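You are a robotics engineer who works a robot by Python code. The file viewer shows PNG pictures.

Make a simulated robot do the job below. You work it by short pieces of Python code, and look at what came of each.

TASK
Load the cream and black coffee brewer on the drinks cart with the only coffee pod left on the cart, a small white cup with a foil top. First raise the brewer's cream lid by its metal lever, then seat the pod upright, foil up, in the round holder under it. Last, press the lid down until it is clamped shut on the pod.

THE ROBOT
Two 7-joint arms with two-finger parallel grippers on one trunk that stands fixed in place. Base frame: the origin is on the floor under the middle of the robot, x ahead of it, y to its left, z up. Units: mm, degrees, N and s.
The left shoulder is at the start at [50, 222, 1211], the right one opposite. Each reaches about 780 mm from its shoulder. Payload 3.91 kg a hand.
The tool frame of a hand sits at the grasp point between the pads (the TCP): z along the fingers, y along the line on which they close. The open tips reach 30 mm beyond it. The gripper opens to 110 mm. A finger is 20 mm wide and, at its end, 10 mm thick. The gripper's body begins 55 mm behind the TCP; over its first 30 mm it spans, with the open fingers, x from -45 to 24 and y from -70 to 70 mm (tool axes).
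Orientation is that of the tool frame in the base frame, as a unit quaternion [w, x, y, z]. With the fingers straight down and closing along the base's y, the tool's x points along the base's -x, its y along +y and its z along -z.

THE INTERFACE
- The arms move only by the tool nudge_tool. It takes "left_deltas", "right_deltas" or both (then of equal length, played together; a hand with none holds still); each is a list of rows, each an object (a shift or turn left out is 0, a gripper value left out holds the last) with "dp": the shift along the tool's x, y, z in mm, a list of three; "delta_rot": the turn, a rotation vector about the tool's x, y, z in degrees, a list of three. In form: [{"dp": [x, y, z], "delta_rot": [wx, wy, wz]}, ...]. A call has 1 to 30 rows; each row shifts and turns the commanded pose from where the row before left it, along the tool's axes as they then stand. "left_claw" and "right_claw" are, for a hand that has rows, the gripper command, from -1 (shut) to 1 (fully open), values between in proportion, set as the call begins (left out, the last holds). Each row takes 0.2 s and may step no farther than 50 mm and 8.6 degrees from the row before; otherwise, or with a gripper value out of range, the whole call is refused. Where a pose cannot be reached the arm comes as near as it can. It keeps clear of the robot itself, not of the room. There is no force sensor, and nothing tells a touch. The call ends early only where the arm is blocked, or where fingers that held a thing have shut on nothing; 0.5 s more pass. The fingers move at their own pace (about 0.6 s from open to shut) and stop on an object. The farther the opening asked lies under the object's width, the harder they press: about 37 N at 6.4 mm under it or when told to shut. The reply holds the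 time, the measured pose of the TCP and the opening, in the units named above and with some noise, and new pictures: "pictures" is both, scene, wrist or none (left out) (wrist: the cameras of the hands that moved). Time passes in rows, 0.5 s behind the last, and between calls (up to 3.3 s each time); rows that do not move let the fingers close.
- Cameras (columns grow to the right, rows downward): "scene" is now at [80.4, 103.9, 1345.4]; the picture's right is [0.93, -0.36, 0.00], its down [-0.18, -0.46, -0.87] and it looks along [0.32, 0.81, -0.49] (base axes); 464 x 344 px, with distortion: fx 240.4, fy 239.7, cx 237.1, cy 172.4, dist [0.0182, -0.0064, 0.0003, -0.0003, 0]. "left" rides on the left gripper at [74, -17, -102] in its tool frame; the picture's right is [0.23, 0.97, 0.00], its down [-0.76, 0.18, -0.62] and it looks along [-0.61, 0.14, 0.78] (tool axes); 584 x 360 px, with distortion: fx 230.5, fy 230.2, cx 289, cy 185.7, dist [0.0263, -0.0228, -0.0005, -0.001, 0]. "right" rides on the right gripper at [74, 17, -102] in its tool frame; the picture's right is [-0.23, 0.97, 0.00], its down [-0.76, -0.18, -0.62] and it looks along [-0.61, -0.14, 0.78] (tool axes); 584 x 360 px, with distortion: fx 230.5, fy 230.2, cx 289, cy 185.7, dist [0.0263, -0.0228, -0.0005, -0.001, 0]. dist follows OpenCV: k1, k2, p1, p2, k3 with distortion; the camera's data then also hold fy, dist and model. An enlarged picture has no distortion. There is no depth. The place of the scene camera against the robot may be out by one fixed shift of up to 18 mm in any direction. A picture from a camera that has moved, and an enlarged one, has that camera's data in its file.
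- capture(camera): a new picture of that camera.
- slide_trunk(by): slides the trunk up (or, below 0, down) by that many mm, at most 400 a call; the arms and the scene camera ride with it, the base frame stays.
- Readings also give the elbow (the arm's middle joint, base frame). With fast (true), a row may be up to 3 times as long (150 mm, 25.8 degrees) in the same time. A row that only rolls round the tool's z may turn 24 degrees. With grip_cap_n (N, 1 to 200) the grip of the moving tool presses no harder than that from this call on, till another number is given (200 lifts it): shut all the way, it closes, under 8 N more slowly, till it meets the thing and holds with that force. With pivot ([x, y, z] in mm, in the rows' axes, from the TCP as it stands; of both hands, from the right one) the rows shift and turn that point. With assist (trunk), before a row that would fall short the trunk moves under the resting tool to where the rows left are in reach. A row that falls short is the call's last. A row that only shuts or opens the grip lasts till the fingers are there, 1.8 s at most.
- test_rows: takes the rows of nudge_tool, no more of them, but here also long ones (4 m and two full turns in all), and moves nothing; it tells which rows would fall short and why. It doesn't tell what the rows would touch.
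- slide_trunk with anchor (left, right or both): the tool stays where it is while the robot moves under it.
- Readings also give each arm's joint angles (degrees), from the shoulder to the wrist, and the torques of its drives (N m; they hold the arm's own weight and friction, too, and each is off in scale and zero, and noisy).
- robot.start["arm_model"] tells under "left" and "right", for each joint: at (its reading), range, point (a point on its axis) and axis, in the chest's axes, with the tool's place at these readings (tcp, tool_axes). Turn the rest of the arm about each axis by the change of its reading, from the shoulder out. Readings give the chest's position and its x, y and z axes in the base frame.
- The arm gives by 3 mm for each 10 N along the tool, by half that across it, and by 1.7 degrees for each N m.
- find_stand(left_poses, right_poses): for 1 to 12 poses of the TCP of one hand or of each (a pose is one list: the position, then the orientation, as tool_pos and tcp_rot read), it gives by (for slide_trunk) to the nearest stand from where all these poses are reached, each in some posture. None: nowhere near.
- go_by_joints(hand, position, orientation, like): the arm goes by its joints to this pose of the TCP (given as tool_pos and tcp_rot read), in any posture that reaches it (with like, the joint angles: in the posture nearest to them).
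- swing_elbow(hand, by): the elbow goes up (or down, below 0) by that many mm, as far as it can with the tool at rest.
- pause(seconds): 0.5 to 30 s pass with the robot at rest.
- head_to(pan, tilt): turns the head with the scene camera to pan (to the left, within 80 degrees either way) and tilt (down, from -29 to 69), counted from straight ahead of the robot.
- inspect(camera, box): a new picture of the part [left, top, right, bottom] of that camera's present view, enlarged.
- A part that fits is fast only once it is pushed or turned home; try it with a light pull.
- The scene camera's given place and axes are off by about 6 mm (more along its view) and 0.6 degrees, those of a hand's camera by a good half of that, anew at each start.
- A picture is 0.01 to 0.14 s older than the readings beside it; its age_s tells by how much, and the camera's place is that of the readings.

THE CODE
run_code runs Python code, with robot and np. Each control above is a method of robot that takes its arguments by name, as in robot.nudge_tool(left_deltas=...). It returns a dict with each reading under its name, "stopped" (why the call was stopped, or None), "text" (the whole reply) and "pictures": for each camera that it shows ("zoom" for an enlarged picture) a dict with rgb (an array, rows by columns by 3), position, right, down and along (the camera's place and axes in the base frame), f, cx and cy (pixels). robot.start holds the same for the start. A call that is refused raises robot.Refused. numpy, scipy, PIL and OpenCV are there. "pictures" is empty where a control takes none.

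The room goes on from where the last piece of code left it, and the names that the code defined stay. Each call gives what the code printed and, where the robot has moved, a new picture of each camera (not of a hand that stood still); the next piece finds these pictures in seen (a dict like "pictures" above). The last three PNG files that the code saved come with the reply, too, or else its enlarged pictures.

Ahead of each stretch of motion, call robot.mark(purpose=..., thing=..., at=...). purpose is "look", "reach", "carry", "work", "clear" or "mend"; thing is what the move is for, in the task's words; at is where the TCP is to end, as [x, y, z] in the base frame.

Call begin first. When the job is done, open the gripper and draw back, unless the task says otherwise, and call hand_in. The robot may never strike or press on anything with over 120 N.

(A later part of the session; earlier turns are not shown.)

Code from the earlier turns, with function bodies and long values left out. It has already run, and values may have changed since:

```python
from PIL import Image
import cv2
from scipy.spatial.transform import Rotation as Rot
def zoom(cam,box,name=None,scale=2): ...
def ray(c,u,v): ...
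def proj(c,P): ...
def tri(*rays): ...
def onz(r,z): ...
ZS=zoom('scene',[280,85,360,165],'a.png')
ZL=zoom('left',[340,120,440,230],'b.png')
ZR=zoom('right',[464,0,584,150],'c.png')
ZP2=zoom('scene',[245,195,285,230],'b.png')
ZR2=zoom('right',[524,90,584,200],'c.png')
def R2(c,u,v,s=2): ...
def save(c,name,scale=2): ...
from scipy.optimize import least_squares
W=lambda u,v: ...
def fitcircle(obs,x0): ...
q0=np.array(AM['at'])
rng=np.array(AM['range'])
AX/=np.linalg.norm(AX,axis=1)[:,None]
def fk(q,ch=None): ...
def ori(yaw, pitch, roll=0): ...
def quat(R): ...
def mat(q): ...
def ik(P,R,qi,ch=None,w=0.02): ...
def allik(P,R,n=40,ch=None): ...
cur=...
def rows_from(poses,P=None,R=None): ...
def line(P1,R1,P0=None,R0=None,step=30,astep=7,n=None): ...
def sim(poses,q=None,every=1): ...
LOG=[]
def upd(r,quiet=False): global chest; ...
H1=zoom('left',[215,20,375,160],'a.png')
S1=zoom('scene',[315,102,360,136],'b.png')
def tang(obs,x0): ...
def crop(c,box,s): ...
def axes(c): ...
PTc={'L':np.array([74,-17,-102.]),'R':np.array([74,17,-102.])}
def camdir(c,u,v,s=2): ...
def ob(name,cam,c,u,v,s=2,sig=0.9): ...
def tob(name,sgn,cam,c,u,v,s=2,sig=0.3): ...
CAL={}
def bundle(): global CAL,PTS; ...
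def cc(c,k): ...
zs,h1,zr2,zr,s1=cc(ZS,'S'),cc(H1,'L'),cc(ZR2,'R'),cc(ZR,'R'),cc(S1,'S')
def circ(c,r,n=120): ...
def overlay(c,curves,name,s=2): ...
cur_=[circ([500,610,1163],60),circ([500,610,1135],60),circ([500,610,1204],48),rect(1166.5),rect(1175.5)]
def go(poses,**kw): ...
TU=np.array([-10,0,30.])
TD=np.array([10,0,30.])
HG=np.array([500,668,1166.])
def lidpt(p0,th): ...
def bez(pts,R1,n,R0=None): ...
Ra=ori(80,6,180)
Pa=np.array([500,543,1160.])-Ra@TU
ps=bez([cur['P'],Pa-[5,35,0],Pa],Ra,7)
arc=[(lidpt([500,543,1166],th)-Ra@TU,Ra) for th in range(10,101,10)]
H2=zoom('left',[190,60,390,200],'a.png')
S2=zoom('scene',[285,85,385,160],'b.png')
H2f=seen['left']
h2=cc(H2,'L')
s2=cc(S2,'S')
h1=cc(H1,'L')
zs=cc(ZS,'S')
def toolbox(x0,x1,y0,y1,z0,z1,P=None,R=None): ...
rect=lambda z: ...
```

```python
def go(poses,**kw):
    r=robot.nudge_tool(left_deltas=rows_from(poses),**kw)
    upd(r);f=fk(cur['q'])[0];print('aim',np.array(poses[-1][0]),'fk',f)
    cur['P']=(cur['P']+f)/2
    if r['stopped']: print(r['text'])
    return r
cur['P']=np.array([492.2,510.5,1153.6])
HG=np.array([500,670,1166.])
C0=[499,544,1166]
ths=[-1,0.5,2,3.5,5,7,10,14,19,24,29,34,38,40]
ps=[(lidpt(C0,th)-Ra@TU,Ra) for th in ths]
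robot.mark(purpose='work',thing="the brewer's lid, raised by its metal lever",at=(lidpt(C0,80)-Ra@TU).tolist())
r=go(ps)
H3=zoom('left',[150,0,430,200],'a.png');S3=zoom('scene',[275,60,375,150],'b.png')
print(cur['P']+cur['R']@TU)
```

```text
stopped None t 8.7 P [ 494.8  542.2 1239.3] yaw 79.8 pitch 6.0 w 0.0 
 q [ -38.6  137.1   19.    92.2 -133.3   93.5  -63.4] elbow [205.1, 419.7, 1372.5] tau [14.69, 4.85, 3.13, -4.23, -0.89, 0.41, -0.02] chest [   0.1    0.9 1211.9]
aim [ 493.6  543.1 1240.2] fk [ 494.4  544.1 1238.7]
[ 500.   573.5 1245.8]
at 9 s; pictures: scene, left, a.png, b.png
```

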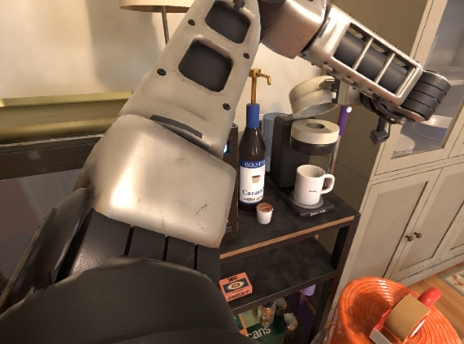

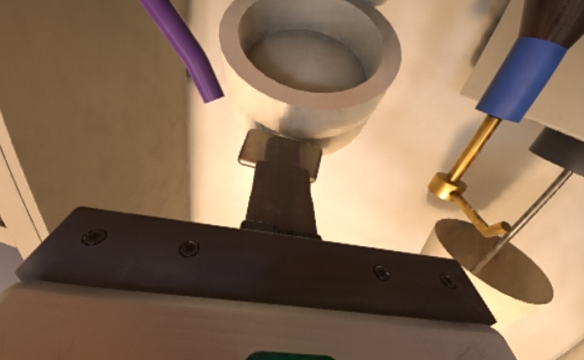

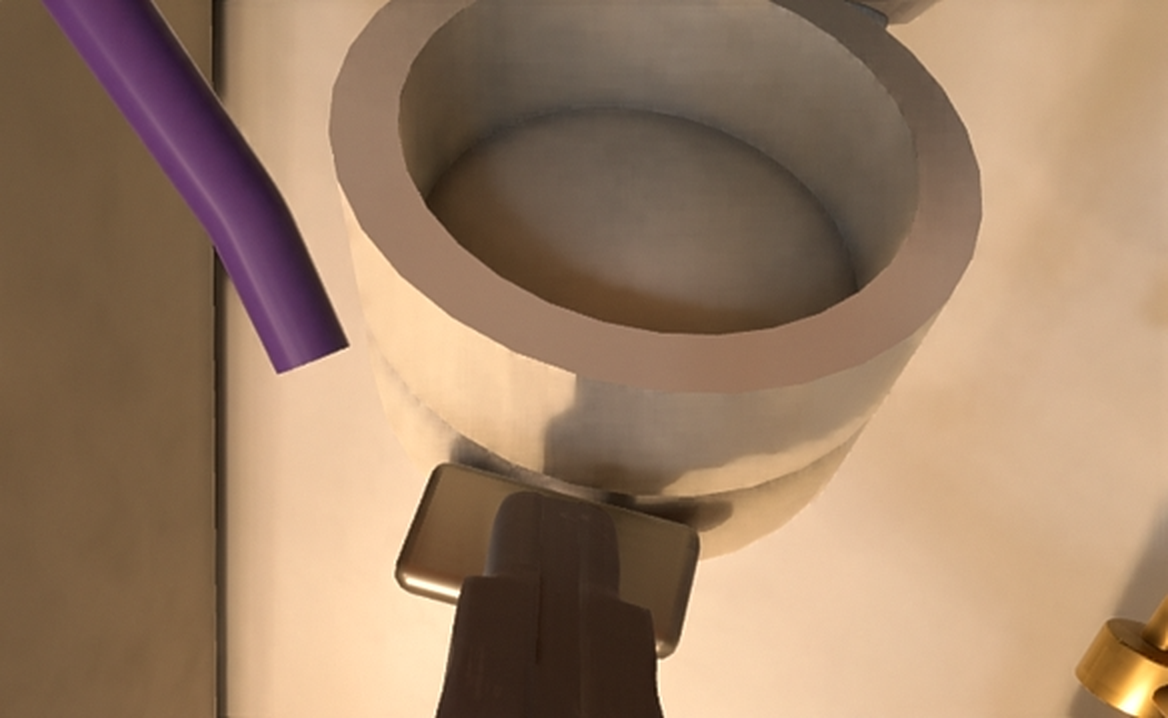

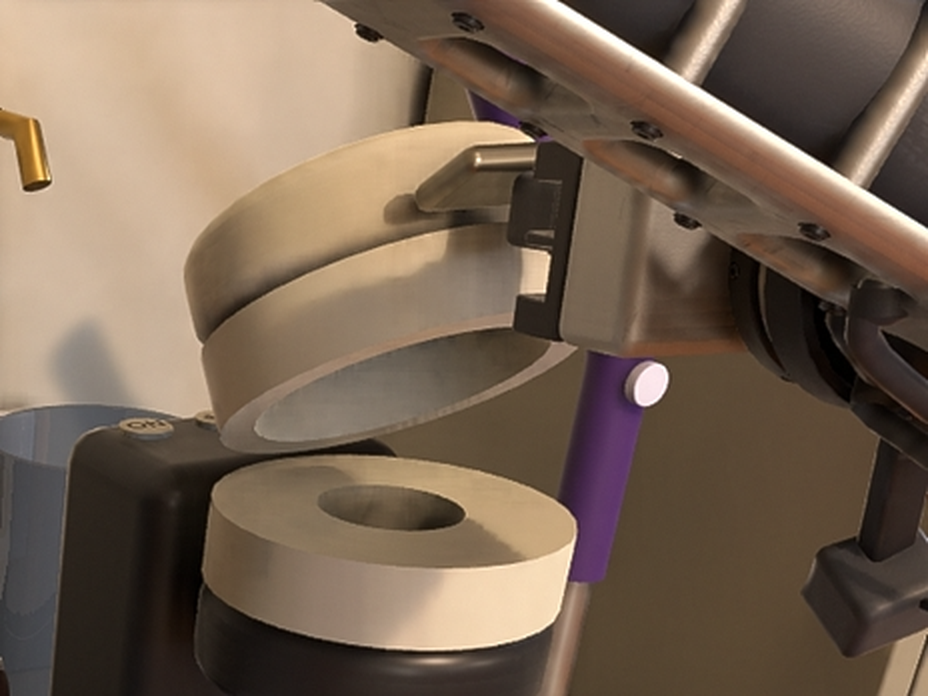

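```python
h3=cc(H3,'L');s3=cc(S3,'S')
print('levL',tri(R2(s3,477,157),R2(h3,664,641)),'rootL',tri(R2(s3,427,198),R2(h3,686,537)))
def curve_res(c,P,pts,s=2):
    q=proj(c,P);out=[]
    for u,v in pts:
        pt=np.array([(u+.5)/s-.5,(v+.5)/s-.5])
        i=np.argmin(np.linalg.norm(q[:-1]-pt,axis=1))
        t=q[i+1]-q[i];t/=np.linalg.norm(t);d=pt-q[i]
        out.append((d[0]*t[1]-d[1]*t[0])/c['f']*np.linalg.norm(P[i]-c['position']))
    return out
def pt_res(c,P,u,v,s=2):
    o,d=R2(c,u,v,s);return list(np.cross(P-o,d))
ring=circ([500,614,1133.3],60,1441)
LL=[476.3,530.8,1170.7];LR=[524,530.8,1170.7];RLt=[476.2,554.3,1170.5];RRt=[524,554.3,1170.5]
def lp(p,h,th): 
    H=np.array([500,h[0],h[1]]);return H+Rot.from_euler('x',-th,degrees=True).apply(np.array(p,float)-H)
def res(x):
    f=lambda p:lp(p,x[:2],x[2])+[x[3],0,0]
    return curve_res(h3,f(ring),[(352,43),(330,130),(360,228),(450,313),(580,372),(720,394),(850,372),(948,302),(983,208),(945,97)])+curve_res(s3,f(ring),[(221,437),(260,395),(350,355),(450,331),(260,453),(400,432),(500,398),(570,356)])+pt_res(s3,f(LL),477,157)+pt_res(h3,f(LL),664,641)+pt_res(h3,f(LR),413,575)+pt_res(s3,f(RLt),427,198)+pt_res(h3,f(RLt),686,537)+pt_res(h3,f(RRt),448,478)
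rr=least_squares(res,[675,1135,35,0.1],diff_step=1e-4);print(rr.x,np.abs(rr.fun).max())
HG=np.array([500,rr.x[0],rr.x[1]]);th3=rr.x[2]
for T in (TU,TD): print('tip in lid frame',lidpt(cur['P']+cur['R']@T,-th3))
def planecircle(c,pts,z,s=2):
    P=np.array([onz(R2(c,u,v,s),z) for u,v in pts])[:,:2]
    r=least_squares(lambda x:np.linalg.norm(P-x[:2],axis=1)-x[2],np.r_[P.mean(0),30]);return r.x,np.abs(r.fun).max()
print('head top',planecircle(s3,[(211,495),(250,465),(330,454),(430,460),(520,482),(577,528),(540,558),(440,567),(330,556),(250,532)],1132.7))
print('hole',planecircle(s3,[(318,501),(340,488),(375,485),(420,490),(455,503),(465,514),(450,527),(410,531),(360,525),(330,514)],1132.7))
```

```text
levL (array([ 477.1,  575.7, 1251.2]), [0.5, 0.5]) rootL (array([ 477.3,  594.5, 1237.1]), [0.2, 0.2])
[ 675.3 1143.8   36.1    1.2] 2.7061971320268046
tip in lid frame [ 500.   533.  1166.2]
tip in lid frame [ 499.7  543.  1148.9]
head top (array([497.6, 611.6,  60.5]), np.float64(0.6504699940823215))
hole (array([496.9, 610.5,  24.4]), np.float64(0.46881937553067843))
at 9 s; pictures: none, as the robot has not moved
```

```python
def jaxes(q):
    R=np.eye(3);out=[]
    for i in range(7):
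        out.append(R@AX[i]);R=R@Rot.from_rotvec(AX[i]*np.radians(q[i]-q0[i])).as_matrix()
    return np.array(out)
def wr(e):
    a=jaxes(e['q']);z=e['R'][:,2]
    g=np.array([a[i]@np.cross(z,[0,0,1]) for i in (4,5)])
    fy=np.array([a[i]@np.cross(z*.22,[0,1,0]) for i in (4,5)])
    with np.printoptions(precision=2): print('unit grav',g,'tau',e['tau'][4:6],'ratio',e['tau'][4:6]/g,'per N push +y',fy)
for e in LOG: wr(e)
def lever_pose(th,yc=537.5):
    pitch=max(6,6+(th-36)*0.8);yaw=80
    R=ori(yaw,pitch,180);return lidpt([500,yc,1166.3],th)-R@TU,R
ps=[lever_pose(39,534),lever_pose(44,535.5)]+[lever_pose(t) for t in (50,56,61,65,68,70)]
more=[lever_pose(t) for t in (75,80,85,90,95)]
sim(ps+more,every=3)
print(robot.test_rows(left_deltas=rows_from(ps+more))['text'])
r=go(ps);wr(cur)
H4=zoom('left',[150,0,430,200],'a.png');S4=zoom('scene',[265,60,365,150],'b.png')
print(cur['P']+cur['R']@TU)
```

```text
unit grav [-0.67  0.69] tau [-0.57  0.56] ratio [0.85 0.81] per N push +y [0.01 0.05]
unit grav [-0.75  0.64] tau [-0.62  0.53] ratio [0.82 0.83] per N push +y [0.01 0.04]
unit grav [-0.89  0.45] tau [-0.89  0.41] ratio [1.   0.92] per N push +y [-0.    0.04]
0 [ 494.6  549.  1244.7] [ -37.4  136.4   19.7   90.9 -131.6   92.2  -66. ] elb [ 198.8  423.5 1375.3] e0.0
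3 [ 494.5  585.8 1272.6] [ -33.   132.4   23.7   80.2 -121.1   85.1  -82.6] elb [ 178.   437.5 1375.1] e0.0
6 [ 494.7  614.2 1287.2] [ -33.9  131.4   27.6   68.1 -112.    82.1  -95.8] elb [ 178.6  440.1 1371.1] e0.0
9 [ 494.9  644.8 1295.7] [ -39.3  132.6   32.8   50.5 -101.8   80.9 -110.9] elb [ 195.7  434.8 1363.4] e0.0
12 [ 495.5  684.1 1297.2] [ -57.4  141.6   43.4    8.   -87.1   82.2 -138.9] elb [ 261.5  397.3 1329.9] e9.0
left hand would fall short: row 13 (row 13: the arm is stretched; short by 10.0 mm and 3.0 degrees; no clear posture reaches the last pose from here; it does with the tool turned by [30.0, -5.0, 0.0] degrees about the base axes; with assist the robot looks for a place from which the rows are in reach)
stopped None t 10.7 P [ 495.1  618.1 1289.8] yaw 79.9 pitch 33.5 w 0.0 
 q [ -33.9  132.2   26.7   65.4 -108.8   81.   -98.1] elbow [181.8, 436.8, 1375.5] tau [12.97, 7.05, 3.44, -3.89, -0.7, 0.11, 0.0] chest [   0.2    0.8 1211.9]
aim [ 494.7  619.2 1289. ] fk [ 494.7  619.1 1289.2]
unit grav [-0.82 -0.12] tau [-0.7   0.11] ratio [ 0.86 -0.93] per N push +y [-0.12  0.02]
[ 500.2  648.7 1281.3]
at 11 s; pictures: scene, left, a.png, b.png
```

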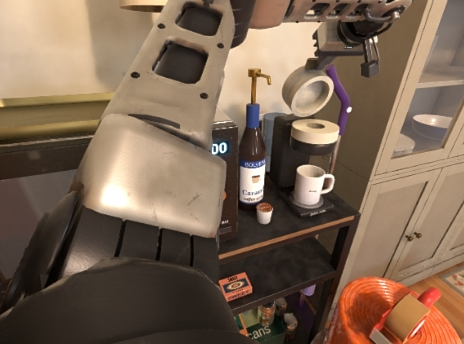

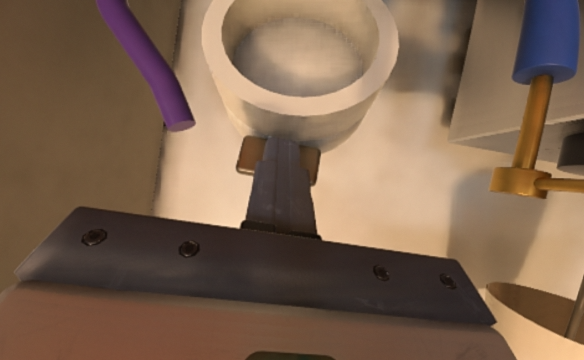

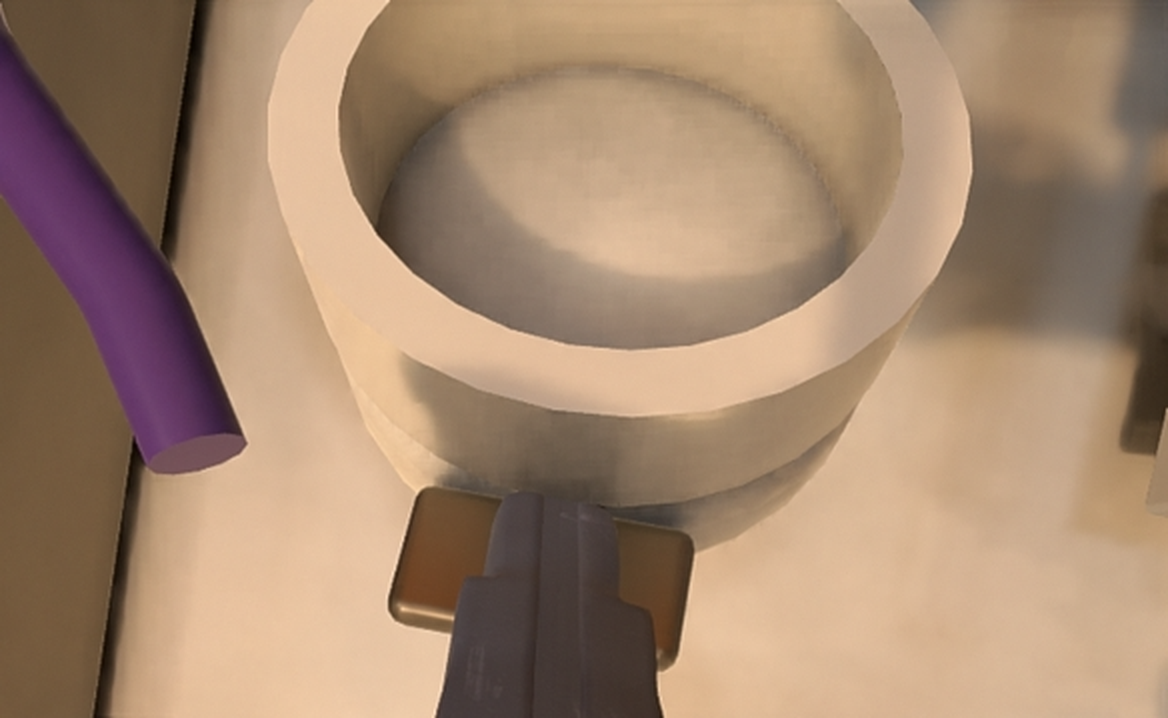

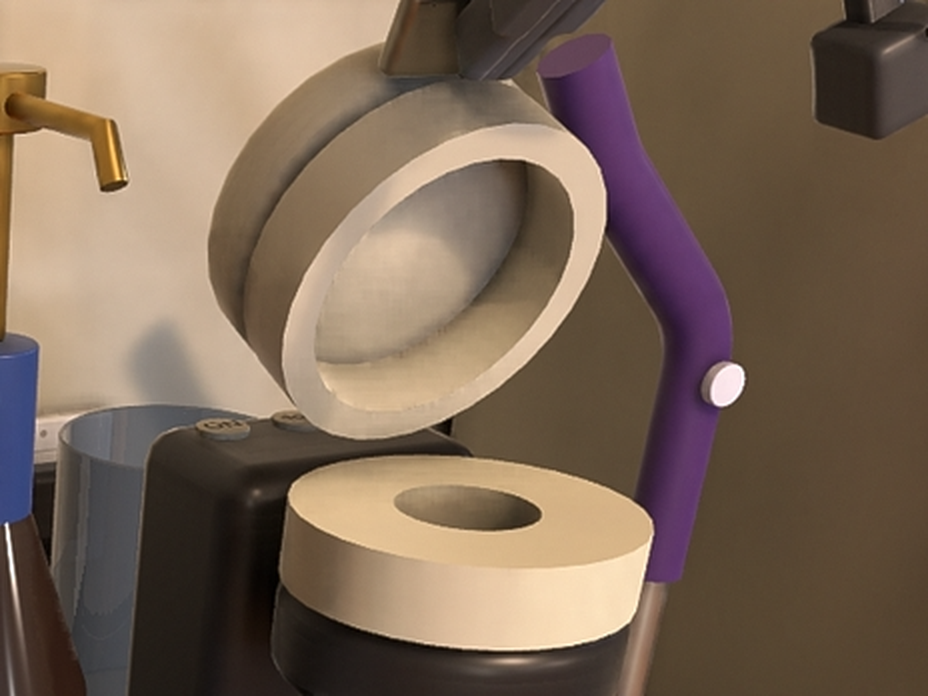

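```python
h4=cc(H4,'L');s4=cc(S4,'S')
def res4(x):
    f=lambda p:lp(p,x[:2],x[2])+[x[3],0,0]
    return curve_res(h4,f(ring),[(287,35),(268,130),(295,232),(385,333),(520,400),(650,417),(800,385),(905,313),(965,205),(960,85)])+curve_res(s4,f(ring),[(282,365),(305,285),(370,195),(450,140),(520,123),(585,148),(607,210),(580,295),(510,375),(430,426),(360,440),(300,412)])+pt_res(h4,f(LL),663,652)+pt_res(h4,f(LR),407,607)+pt_res(s4,f(RLt),391,66)+pt_res(h4,f(RLt),680,546)+pt_res(h4,f(RRt),432,502)
rr=least_squares(res4,[675,1143,70,0.1],diff_step=1e-4);print(rr.x,np.abs(rr.fun).max())
HG=np.array([500,rr.x[0],rr.x[1]]);th4=rr.x[2]
for T in (TU,TD): print('tip in lid frame',lidpt(cur['P']+cur['R']@T,-th4))
print('head top',planecircle(s4,[(287,495),(326,465),(406,454),(506,460),(596,482),(654,528),(616,558),(516,567),(406,556),(326,532)],1132.7))
```

```text
[ 676.3 1143.9   69.4    0.3] 1.5725676034851137
tip in lid frame [ 500.2  538.  1166.5]
tip in lid frame [ 498.3  549.8 1150.4]
head top (array([497.5, 611.8,  60.7]), np.float64(0.5893359336772903))
at 11 s; pictures: none, as the robot has not moved
```

```python
t5=cur['tau'][4]
for seg in ([71.5,73],[75,76.5],[78.5,80]):
    r=go([lever_pose(t) for t in seg]);wr(cur)
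    if abs(cur['tau'][4]-t5)>0.3 or r['stopped']: break
    t5=cur['tau'][4]
H5=zoom('left',[150,0,430,200],'a.png');S5=zoom('scene',[255,45,375,150],'b.png')
print(cur['P']+cur['R']@TU)
```

```text
stopped None t 11.5 P [ 494.5  626.3 1292.7] yaw 80.2 pitch 35.3 w 0.0 
 q [ -35.   132.5   27.4   61.3 -106.6   80.5 -101.8] elbow [184.6, 434.8, 1372.6] tau [13.45, 7.63, 3.49, -4.14, -0.78, -0.29, -0.06] chest [   0.1    0.7 1211.9]
aim [ 494.8  627.4 1292.5] fk [ 494.2  628.3 1292.3]
unit grav [-0.79 -0.16] tau [-0.78 -0.29] ratio [0.99 1.8 ] per N push +y [-0.13  0.01]
stopped None t 12.2 P [ 495.7  638.  1296.6] yaw 80.1 pitch 38.4 w 0.0 
 q [ -37.   133.1   29.1   55.2 -102.9   80.  -106.7] elbow [191.8, 433.4, 1367.9] tau [14.03, 6.46, 2.96, -3.42, -0.78, -0.29, 0.02] chest [   0.1    0.7 1211.9]
aim [ 494.8  636.4 1294.9] fk [ 495.8  637.4 1295.5]
unit grav [-0.74 -0.22] tau [-0.78 -0.29] ratio [1.06 1.29] per N push +y [-0.14 -0.  ]
stopped None t 13.0 P [ 494.8  644.2 1296.3] yaw 79.9 pitch 41.5 w 0.0 
 q [ -38.6  133.3   30.5   50.1  -99.6   80.1 -111. ] elbow [195.5, 432.1, 1366.9] tau [13.14, 7.21, 2.95, -3.42, -0.58, -0.19, -0.04] chest [   0.1    0.6 1211.9]
aim [ 494.9  645.5 1296.7] fk [ 494.   645.6 1295.9]
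unit grav [-0.69 -0.27] tau [-0.58 -0.19] ratio [0.84 0.7 ] per N push +y [-0.15 -0.02]
[ 499.4  673.5 1283.7]
at 13 s; pictures: scene, left, a.png, b.png
```

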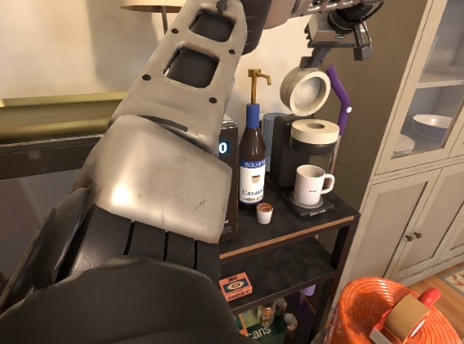

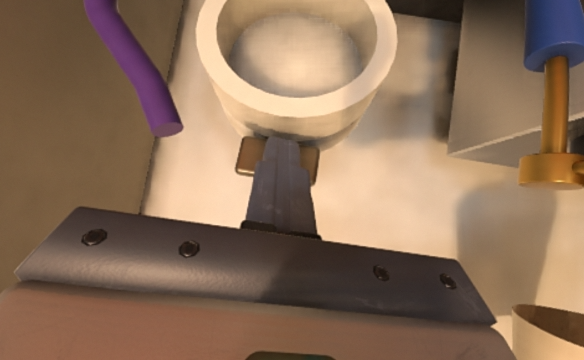

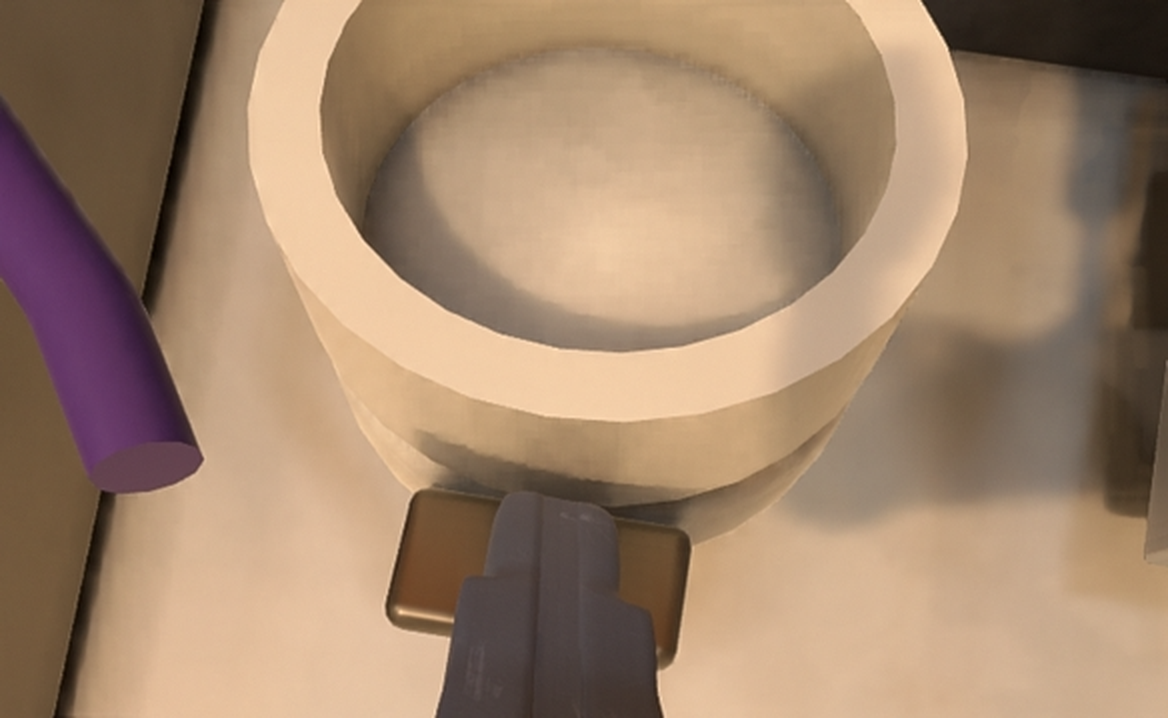

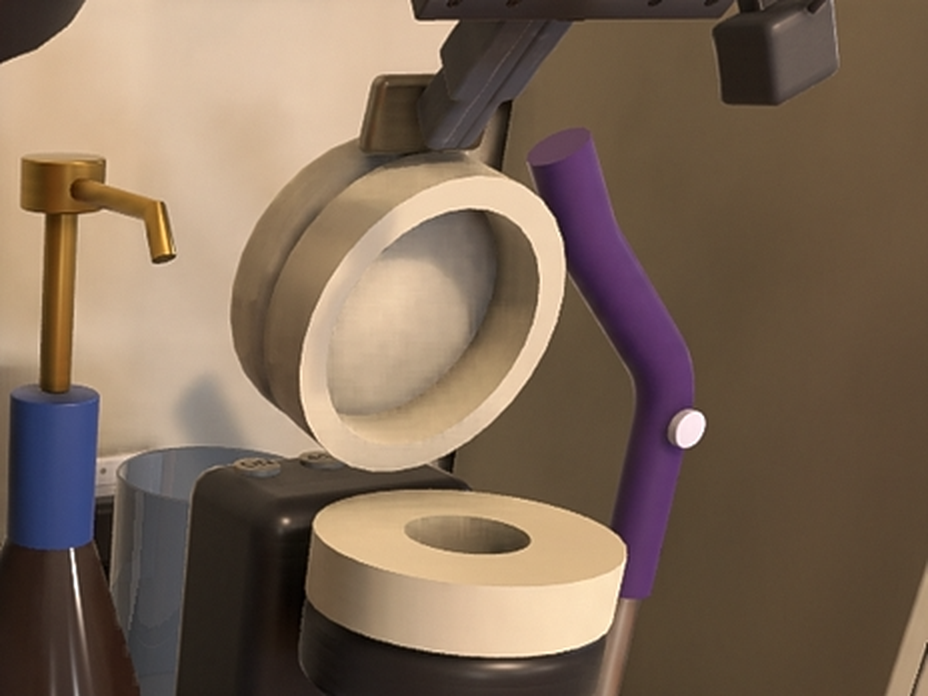

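```python
robot.mark(purpose='clear',thing="the brewer's metal lever",at=[492,626,1295])
Rb=ori(80,42,180)
r=go(line([492,626,1295],Rb,n=3))
S6=zoom('scene',[255,45,375,150],'b.png')
```

```text
stopped None t 13.9 P [ 490.3  625.7 1295.7] yaw 79.9 pitch 41.4 w 0.0 
 q [ -36.3  132.4   31.6   55.9 -101.9   83.  -107.5] elbow [188.0, 437.7, 1368.2] tau [12.63, 7.38, 3.13, -3.45, -0.46, -0.17, -0.05] chest [  -1.     0.2 1210.2]
aim [ 492.  626. 1295.] fk [ 490.1  626.5 1295.4]
at 14 s; pictures: scene, left, b.png
```

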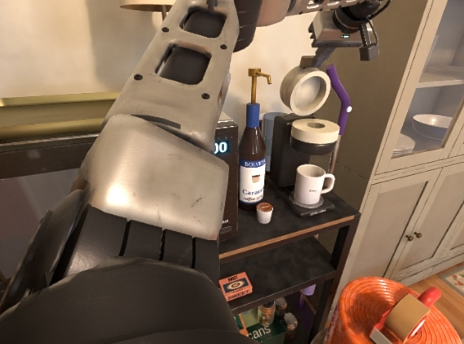

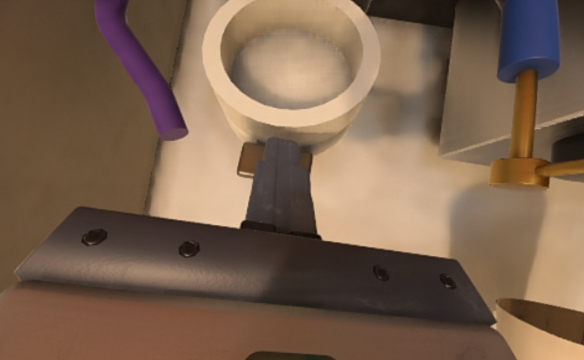

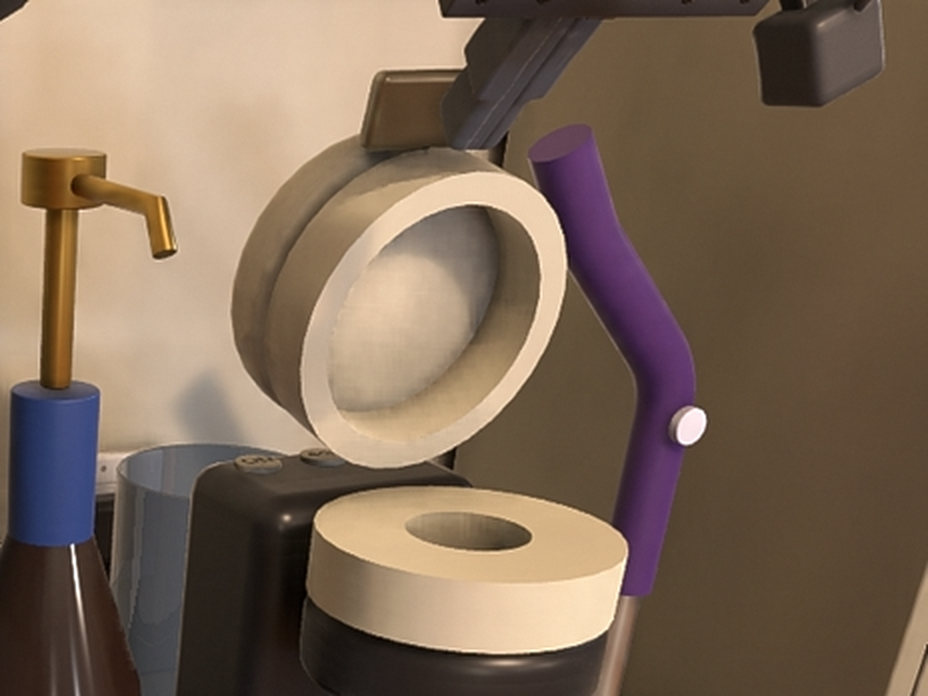

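```python
from scipy.interpolate import CubicSpline
def spline(pts,R1,step=28,R0=None,n=None):
    pts=np.array(pts,float);d=np.r_[0,np.cumsum(np.linalg.norm(np.diff(pts,axis=0),axis=1))]
    cs=CubicSpline(d,pts,bc_type='natural');n=n or int(np.ceil(d[-1]/step))
    R0=cur['R'] if R0 is None else R0;rv=Rot.from_matrix(R0.T@R1).as_rotvec()
    return [(cs(t*d[-1]),R0@Rot.from_rotvec(rv*t).as_matrix()) for t in np.arange(1,n+1)/n]
for yaw,pitch in ((90,45),(95,40)):
    Rg=ori(yaw,pitch,180)
    ps=spline([cur['P'],[478,548,1255],[445,498,1170],[385,490,1060],[346,518,985]],Rg)
    print(len(ps));sim(ps+line([345,561,939],Rg,[346,518,985],Rg),every=2)
    print(robot.test_rows(left_deltas=rows_from(ps))['text'])
```

```text
15
0 [ 487.3  600.3 1285.3] [ -34.1  131.9   31.    63.5 -102.6   85.8 -101.2] elb [ 179.   437.1 1371.3] e0.0
2 [ 479.5  553.5 1259.5] [ -32.1  131.3   30.5   76.  -102.7   90.3  -89.8] elb [ 172.1  439.2 1374. ] e0.0
4 [ 465.9  519.7 1220.3] [ -31.9  129.8   29.7   87.  -103.1   92.6  -78.8] elb [ 168.4  444.9 1369. ] e0.0
6 [ 446.1  498.8 1172.4] [ -32.9  127.1   28.    96.9 -104.6   93.3  -68.4] elb [ 165.3  454.3 1357.4] e0.0
8 [ 421.2  487.7 1124. ] [ -34.4  123.6   25.5  105.4 -107.4   93.2  -59.3] elb [ 161.1  465.5 1341.8] e0.0
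10 [ 394.4  487.2 1076.8] [ -36.4  119.5   22.   111.6 -111.8   92.3  -52. ] elb [ 154.6  477.8 1322.4] e0.0
12 [ 369.2  498.7 1030.6] [ -38.7  114.7   17.7  114.6 -117.7   90.1  -47.3] elb [ 145.   490.2 1299.7] e0.0
14 [346. 518. 985.] [ -41.6  109.9   13.2  114.6 -124.1   86.6  -44.3] elb [ 133.8  500.6 1276.4] e0.0
16 [345.3 546.7 954.3] [ -46.5  108.9   12.2  109.1 -127.5   80.2  -44.9] elb [ 135.2  502.7 1265. ] e0.0
17 [345. 561. 939.] [ -49.8  108.9   12.2  105.9 -128.6   76.7  -44.9] elb [ 138.2  502.6 1260.1] e0.0
every row is in reach
15
0 [ 487.3  600.3 1285.3] [ -34.2  132.    30.9   63.6 -102.8   85.9 -100.8] elb [ 179.6  436.6 1371.6] e0.0
2 [ 479.5  553.5 1259.5] [ -32.5  131.9   30.2   75.9 -103.2   90.7  -88.7] elb [ 174.4  437.2 1374.8] e0.0
4 [ 465.9  519.7 1220.3] [ -32.8  130.9   29.3   86.7 -103.7   93.5  -76.9] elb [ 173.   441.1 1370.7] e0.0
6 [ 446.1  498.8 1172.4] [ -34.3  128.8   27.7   96.3 -105.    94.7  -65.7] elb [ 172.8  448.5 1360.3] e0.0
8 [ 421.2  487.7 1124. ] [ -36.6  126.2   25.4  104.3 -107.3   95.   -55.6] elb [ 172.4  457.5 1346.2] e0.0
10 [ 394.4  487.2 1076.8] [ -39.5  123.1   22.4  110.1 -110.9   94.3  -47.2] elb [ 170.7  467.6 1328.6] e0.0
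12 [ 369.2  498.7 1030.6] [ -43.3  119.6   18.8  112.7 -115.9   92.3  -41. ] elb [ 167.3  478.1 1308.2] e0.0
14 [346. 518. 985.] [ -48.1  116.3   15.4  112.3 -121.2   88.9  -36.4] elb [ 163.6  486.9 1287. ] e0.0
16 [345.3 546.7 954.3] [ -53.2  115.3   14.4  106.8 -124.6   82.9  -36.8] elb [ 165.9  489.5 1273.4] e0.0
17 [345. 561. 939.] [ -56.3  115.1   14.4  103.6 -125.7   79.6  -36.9] elb [ 168.6  489.8 1266.6] e0.0
every row is in reach
at 14 s; pictures: scene
```

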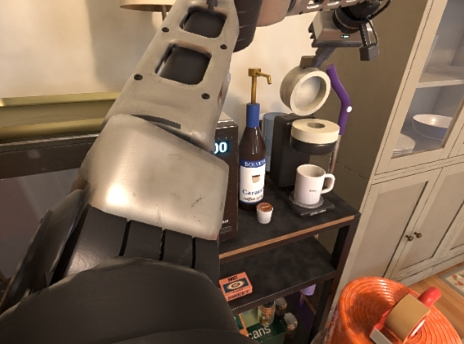

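```python
def mwclear(q):
    pts=fk(q)[2];lo=np.array([-250,527,880.]);hi=np.array([243,900,1190.])
    P=np.r_[np.linspace(pts[1],pts[3],20),np.linspace(pts[3],pts[4],8),np.linspace(pts[4],pts[5],20)]
    return np.linalg.norm(P-np.clip(P,lo,hi),axis=1).min()
def ik2(P,R,qi,j2):
    def res(q):
        p,r,_=fk(q);return np.r_[p-P,200*Rot.from_matrix(r@R.T).as_rotvec(),q[1]-j2]
    r=least_squares(res,np.clip(qi,rng[:,0]+.1,rng[:,1]-.1),bounds=(rng[:,0],rng[:,1]));return r.x,np.linalg.norm(r.fun)
for yaw,pitch in ((90,45),(90,52)):
  Rg=ori(yaw,pitch,180);Pg=np.array([344.5,577,923])-22*Rg[:,2]
  for j2 in (110,120,128,135,142):
    q,e=ik2(Pg,Rg,np.array([-50,109,12,106,-128,77,-45.]),j2);print(j2,q,fk(q)[2][3],'clear %.0f e %.1f'%(mwclear(q),e))
Rg=ori(90,48,180);Pg=np.array([344.5,577,923])-22*Rg[:,2];Ppg=Pg-65*Rg[:,2]
qpg,e=ik2(Ppg,Rg,np.array([-50,109,12,106,-128,77,-45.]),138);print(Ppg,qpg,e)
Rw=ori(83,45,180)
psw=spline([cur['P'],[482,565,1275],[470,515,1235]],Rw)
qw=sim(psw,every=10)
for a in np.linspace(0,1,9):
    q=qw+(qpg-qw)*a;p,r_,pts=fk(q);print(p,'tip',p+30*r_[:,2],pts[3],pts[5],'%.0f'%mwclear(q))
```

```text
110 [ -49.   110.    10.5  105.9 -128.    75.6  -44. ] [ 141.3  500.9 1264.3] clear 40 e 0.0
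120 [ -46.7  120.     0.5  105.9 -122.5   67.2  -37.7] [ 171.1  480.1 1297.7] clear 61 e 0.0
128 [ -47.3  128.    -5.3  105.9 -118.6   60.1  -33.1] [ 196.1  458.1 1318.7] clear 81 e 0.0
135 [ -48.7  135.    -9.9  105.9 -115.5   53.6  -29.1] [ 218.4  435.3 1332.6] clear 100 e 0.0
142 [ -50.7  142.   -14.2  105.9 -112.6   46.9  -25.2] [ 240.5  409.5 1341.7] clear 119 e 0.0
110 [ -40.1  110.     3.   104.6 -120.8   69.1  -49.9] [ 130.5  501.7 1275.9] clear 39 e 0.0
120 [ -40.5  120.    -4.7  104.6 -115.4   60.   -44.5] [ 159.8  481.  1309.3] clear 57 e 0.0
128 [ -42.3  128.    -9.7  104.6 -111.5   52.3  -40.5] [ 185.   459.  1330.5] clear 75 e 0.0
135 [ -44.5  135.   -13.8  104.6 -108.2   45.4  -37.2] [ 207.9  436.3 1344.3] clear 92 e 0.0
142 [ -47.1  142.   -17.9  104.6 -105.    38.2  -34. ] [ 231.1  410.5 1353.2] clear 109 e 0.0
[344.5 518.8 987.7] [ -36.6  138.   -10.2  114.6 -107.4   57.3  -33.8] 1.7724498170593205e-12
0 [ 487.2  600.7 1289. ] [ -34.2  132.2   31.3   62.4 -102.    86.  -102.2] elb [ 179.8  436.  1372.2] e0.0
4 [ 470.  515. 1235.] [-31.9 131.1  31.4  83.7 -99.9  93.3 -82.2] elb [ 170.9  439.9 1373.9] e0.0
[ 470.  515. 1235.] tip [ 472.6  536.1 1213.8] [ 170.9  439.9 1373.9] [ 453.7  381.7 1369.4] 199
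[ 471.5  515.3 1203.9] tip [ 474.2  537.  1183.4] [ 174.4  437.9 1373.9] [ 453.9  377.4 1333.4] 200
[ 468.4  515.8 1171.4] tip [ 471.4  538.  1151.5] [ 177.8  435.9 1373.9] [ 449.7  375.3 1297.9] 197
[ 460.5  516.7 1138.3] tip [ 463.6  539.  1118.5] [ 181.1  433.9 1373.9] [ 441.3  375.  1263.5] 188
[ 447.5  517.6 1105.1] tip [ 450.5  539.9 1085.2] [ 184.2  432.  1373.8] [ 428.8  376.4 1230.8] 177
[ 429.3  518.6 1072.6] tip [ 432.   540.7 1052.4] [ 187.2  430.1 1373.8] [ 412.5  379.2 1200.5] 166
[ 405.9  519.4 1041.6] tip [ 408.   540.9 1020.9] [ 190.   428.1 1373.8] [ 392.7  382.9 1173.2] 154
[ 377.5  519.5 1013.1] tip [378.7 540.4 991.6] [ 192.7  426.2 1373.9] [ 369.9  387.2 1149.2] 143
[344.5 518.8 987.7] tip [344.5 538.9 965.4] [ 195.4  424.2 1374. ] [ 344.6  391.7 1128.9] 132
at 14 s; pictures: none, as the robot has not moved
```

```python
psw=spline([cur['P'],[476,555,1275],[452,492,1228]],Rw)
robot.mark(purpose='reach',thing='the coffee pod',at=Pg.tolist())
r=go(psw,left_claw=0.36)
c=cc(seen['left'],'L');u,v=proj(c,[500,614,1133]);print(u,v)
H7=zoom('left',[int(u-80),max(0,int(v-50)),int(u+80),int(v+50)],'a.png');S7=zoom('scene',[285,112,345,152],'b.png')
```

```text
stopped None t 15.6 P [ 451.4  490.6 1228.3] yaw 82.9 pitch 45.0 w 74.0 
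 q [-28.6 129.9  30.5  92.1 -99.5  95.7 -76.9] elbow [161.8, 444.6, 1376.9] tau [11.77, 5.63, 4.27, -3.44, -0.45, 0.12, -0.05] chest [   1.3    0.  1211.1]
aim [ 452.  492. 1228.] fk [ 453.7  490.5 1227.9]
315.12212851241094 -122.93094799552074
Traceback (most recent call last):
  File "code26", line 6, in <module>
    H7=zoom('left',[int(u-80),max(0,int(v-50)),int(u+80),int(v+50)],'a.png');S7=zoom('scene',[285,112,345,152],'b.png')
  File "code2", line 5, in zoom
    r=robot.inspect(camera=cam,box=box)
Refused: -72 is not a number from 0 to 360
at 16 s; pictures: scene, left
```

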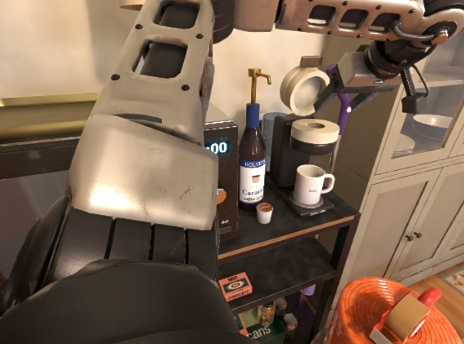

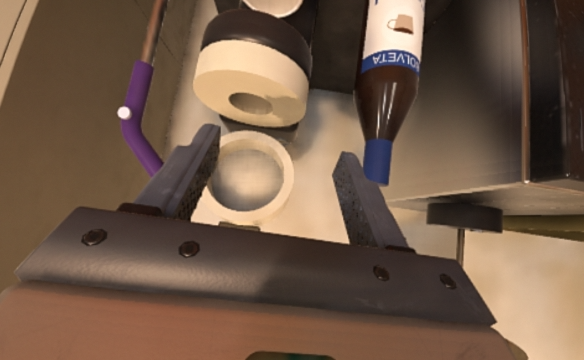

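```python
H7=zoom('left',[180,30,320,135],'a.png');S7=zoom('scene',[285,112,345,152],'b.png');H7f=seen['left']
```

```text
at 16 s; pictures: a.png, b.png
```

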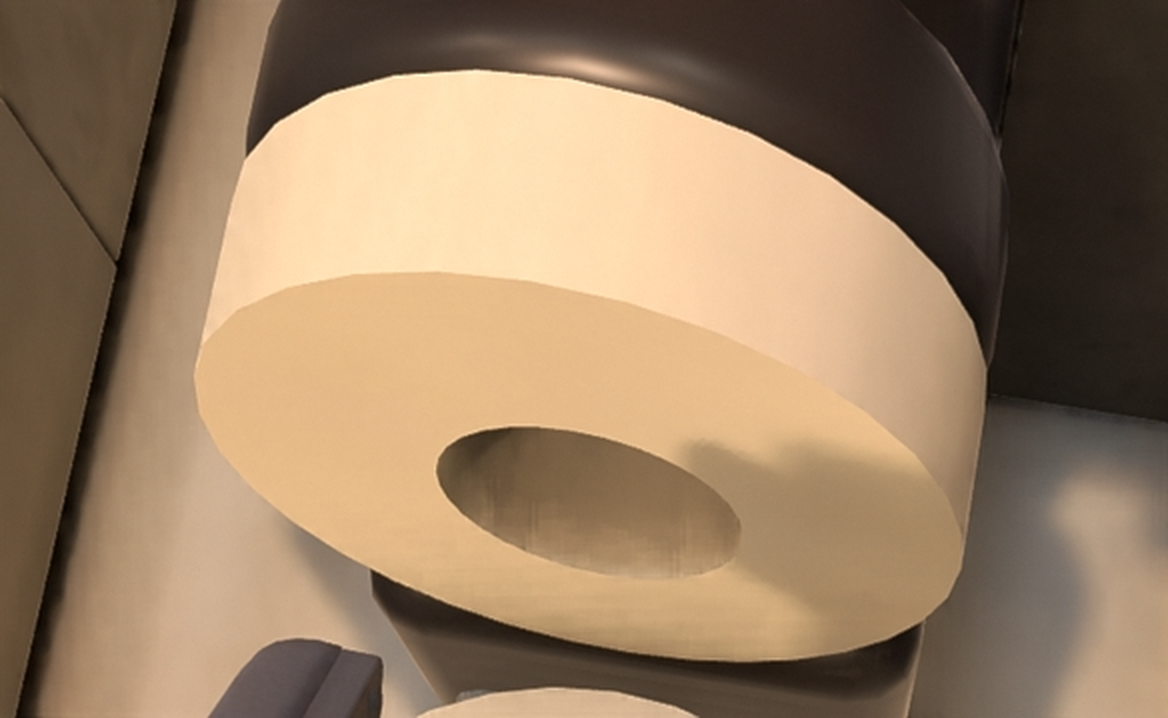

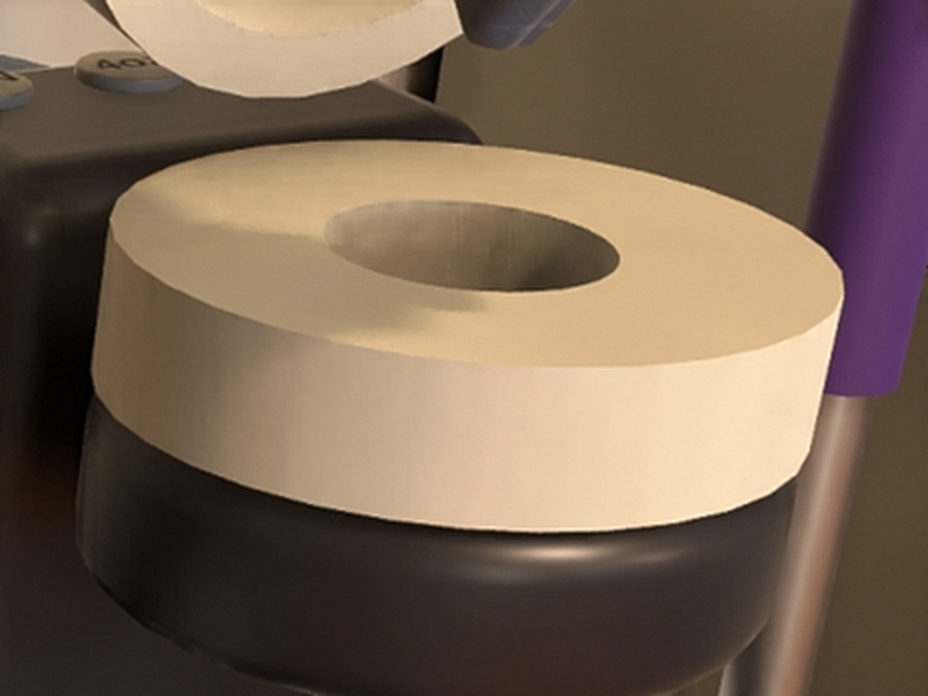

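```python
h7=cc(H7,'L');s7=cc(S7,'S')
o7=[(194,378),(232,313),(350,274),(530,279),(740,333),(905,449),(962,550),(910,632),(740,662),(540,632),(370,570),(250,483)]
i7=[(436,470),(465,435),(520,426),(610,440),(700,480),(741,528),(715,570),(650,579),(550,560),(470,518)]
os7=[(108,225),(160,168),(300,141),(480,146),(660,178),(800,228),(843,290),(770,343),(600,367),(400,354),(220,310)]
is7=[(324,232),(360,205),(430,199),(520,208),(590,230),(620,260),(590,284),(510,292),(420,283),(350,260)]
print('outer',fitcircle([(h7,o7,2),(s7,os7,2)],[500,614,1133,60]))
print('hole',fitcircle([(h7,i7,2),(s7,is7,2)],[500,614,1133,24]))
for z in (1131,1132,1133): print(z,planecircle(h7,o7,z),planecircle(h7,i7,z),planecircle(s7,os7,z))
for z in (1102,1104,1106): print('lower edge',z,planecircle(h7,[(245,157),(325,94),(480,69),(660,99),(820,171),(942,273),(985,365)],z))
Rg=ori(90,48,180);Pg=np.array([344.5,577,923])-22*Rg[:,2];Ppg=Pg-72*Rg[:,2]
qpg,e=ik2(Ppg,Rg,np.array([-50,109,12,106,-128,77,-45.]),139);print(Ppg,qpg,e)
for a in np.linspace(0,1,7):
    q=cur['q']+(qpg-cur['q'])*a;p,r_,pts=fk(q);print(p,'tip',p+30*r_[:,2],'%.0f'%mwclear(q))
r=robot.go_by_joints(hand='left',position=Ppg.tolist(),orientation=quat(Rg),like=qpg.tolist());upd(r);print(mwclear(cur['q']))
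def czoom(cam,P,w,h,name):
    c=cc(robot.capture(camera=cam)['pictures'][cam],cam[0].upper());u,v=proj(c,P);H_,W_=c['rgb'].shape[:2]
    return zoom(cam,[int(np.clip(u-w,0,W_)),int(np.clip(v-h,0,H_)),int(np.clip(u+w,0,W_)),int(np.clip(v+h,0,H_))],name)
H8=czoom('left',[344.5,577,907],70,45,'a.png')
```

```text
outer (array([ 499.3,  614.2, 1131.1,   60.6]), np.float64(1.0835066323454259))
hole (array([ 499.4,  613.5, 1131.4,   24.6]), np.float64(0.5134555311888526))
1131 (array([499.2, 614. ,  60.5]), np.float64(1.3129320819809465)) (array([499.5, 614.1,  24.6]), np.float64(0.40042472576688226)) (array([499.5, 615.1,  60.8]), np.float64(1.080397533656182))
1132 (array([498.8, 611.8,  60. ]), np.float64(1.3014081115110088)) (array([499. , 611.9,  24.3]), np.float64(0.39691008637069203)) (array([497.4, 612.6,  60.5]), np.float64(1.0750965064778129))
1133 (array([498.4, 609.7,  59.4]), np.float64(1.2898841408365556)) (array([498.6, 609.8,  24.1]), np.float64(0.3933954469737415)) (array([495.4, 610.2,  60.2]), np.float64(1.0697954791357702))
lower edge 1102 (array([500.1, 616.3,  60.9]), np.float64(0.19847308917209006))
lower edge 1104 (array([499.4, 612.8,  60. ]), np.float64(0.1956958925792307))
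lower edge 1106 (array([498.7, 609.4,  59.2]), np.float64(0.1929186961232361))
[344.5 514.1 992.9] [ -35.7  139.   -10.6  115.8 -106.8   57.3  -33.4] 6.054480426206179e-12
[ 453.7  490.5 1227.9] tip [ 456.4  511.6 1206.7] 200
[ 455.5  493.3 1186.5] tip [ 458.4  515.  1166. ] 202
[ 449.5  496.9 1144. ] tip [ 452.5  519.  1123.9] 194
[ 435.3  501.2 1101.9] tip [ 438.2  523.2 1081.7] 181
[ 412.8  505.9 1061.6] tip [ 415.2  527.5 1041. ] 167
[ 382.3  510.4 1024.8] tip [ 383.7  531.3 1003.4] 152
[344.5 514.1 992.9] tip [344.5 534.2 970.6] 138
stopped None t 17.3 P [344.2 513.9 992.9] yaw 89.8 pitch 47.7 w 74.0 
 q [ -35.7  137.8   -9.8  115.7 -107.6   58.6  -33.5] elbow [194.6, 428.2, 1377.1] tau [9.96, 5.12, 1.94, -2.36, -0.2, 0.37, -0.06] chest [   1.4    0.  1210.8]
135.66110176867068
at 17 s; pictures: scene, left, a.png
```

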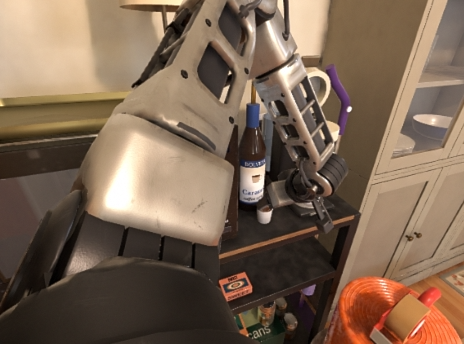

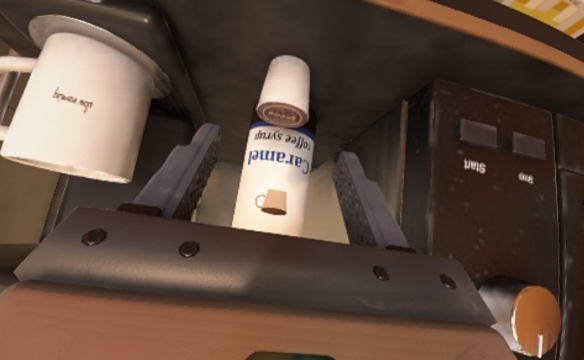

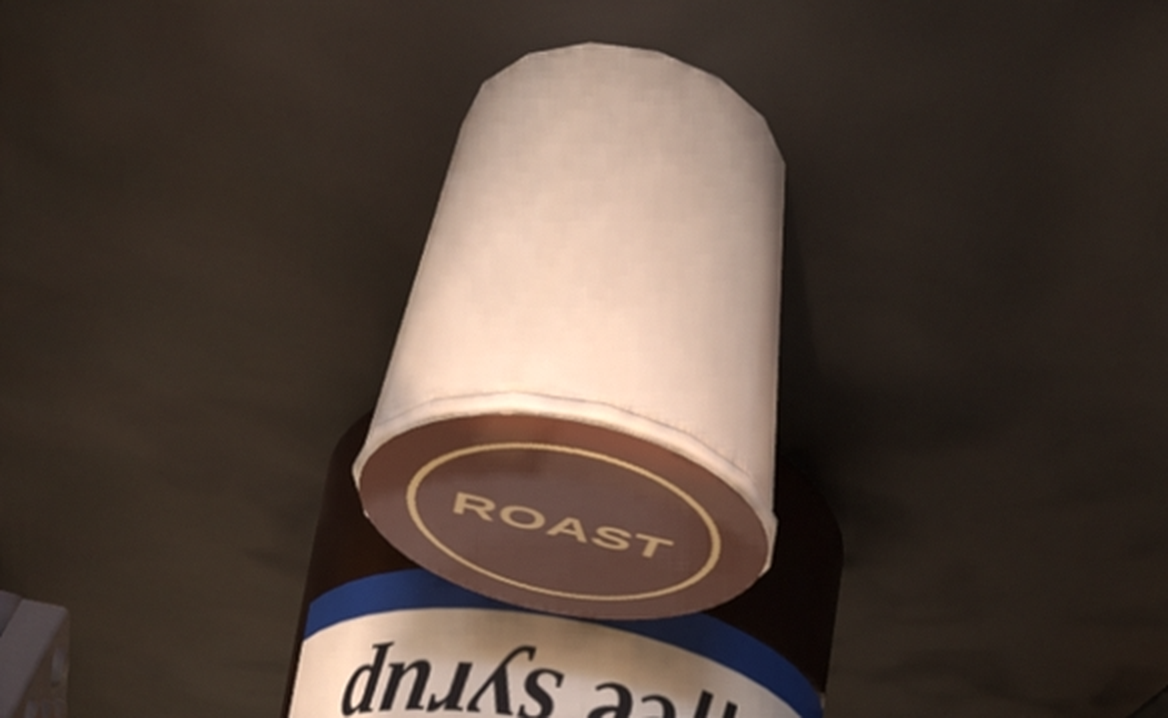

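```python
h8=cc(H8,'L');zp2=cc(ZP2,'S');zl=cc(ZL,'L');zr=cc(ZR,'R')
g8=[(410,495),(440,460),(520,445),(610,459),(685,497),(717,548),(690,585),(610,599),(520,584),(440,540)]
gp=[(340,236),(370,190),(445,171),(520,185),(565,220),(576,255),(545,297),(475,316),(400,303),(355,272)]
x,e=fitcircle([(h8,g8,2),(zp2,gp,2)],[344,577,927,16]);print('gold ring',x,e)
print('predicted centre px',proj(zl,x[:3])*2+.5,(597,226),proj(zr,x[:3])*2+.5,(619,185))
print('foil',planecircle(h8,[(359,485),(400,433),(510,413),(630,434),(730,488),(768,555),(725,603),(620,619),(500,598),(400,545)],x[2]))
for z in (880,883,886): print('base',z,planecircle(h8,[(484,82),(528,53),(590,41),(658,51),(720,78),(765,117),(785,163)],z))
POD=x[:3].copy()
print(cur['P'],fk(cur['q'])[0],H8['position']-cur['R']@PTc['L'])
```

```text
gold ring [344.6 578.  926.1  16.3] 1.057807686014388
predicted centre px [598.5 225.8] (597, 226) [619.1 184.3] (619, 185)
foil (array([344.2, 576.9,  21.5]), np.float64(0.5176590652548043))
base 880 (array([343.9, 581.1,  18.1]), np.float64(0.1273400336615751))
base 883 (array([344.2, 577. ,  17.7]), np.float64(0.12453968745703037))
base 886 (array([344.5, 572.9,  17.3]), np.float64(0.12173934131832098))
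[344.2 513.9 992.9] [345.8 514.2 992.3] [344.9 515.  993.7]
at 17 s; pictures: none, as the robot has not moved
```

```python
cur['P']=np.array([344.8,514.2,992.9])
Pg=np.array([344.4,564.2,941.0])
P0=cur['P'].copy()
ps=[(P0+(Pg-P0)*t,Rg) for t in (0.2,0.45,0.7,0.88,1.0)]
r=go(ps);print(mwclear(cur['q']))
if not r['stopped'] and np.linalg.norm(cur['P']-Pg)<3:
    r=robot.nudge_tool(left_deltas=[{}],left_claw=-1,grip_cap_n=10);upd(r)
H9=zoom('left',[200,60,370,200],'a.png');S9=zoom('scene',[240,185,300,232],'b.png')
```

```text
stopped None t 18.6 P [344.3 563.7 940.5] yaw 90.0 pitch 48.4 w 74.0 
 q [ -44.3  128.5   -8.6  105.7 -115.4   55.6  -36. ] elbow [192.1, 459.3, 1329.4] tau [10.64, 5.75, 2.08, -2.04, -0.31, 0.37, 0.04] chest [  -0.2   -0.1 1210.4]
aim [344.4 564.2 941. ] fk [343.1 563.6 940.6]
79.69340945698187
stopped None t 21.2 P [344.3 563.4 940.9] yaw 90.0 pitch 48.4 w 44.6 
 q [ -44.3  128.5   -8.6  105.8 -115.4   55.6  -36. ] elbow [192.1, 459.3, 1329.4] tau [10.7, 6.15, 1.92, -2.14, -0.24, 0.36, 0.0] chest [  -0.2   -0.2 1210.4]
at 21 s; pictures: scene, left, a.png, b.png
```

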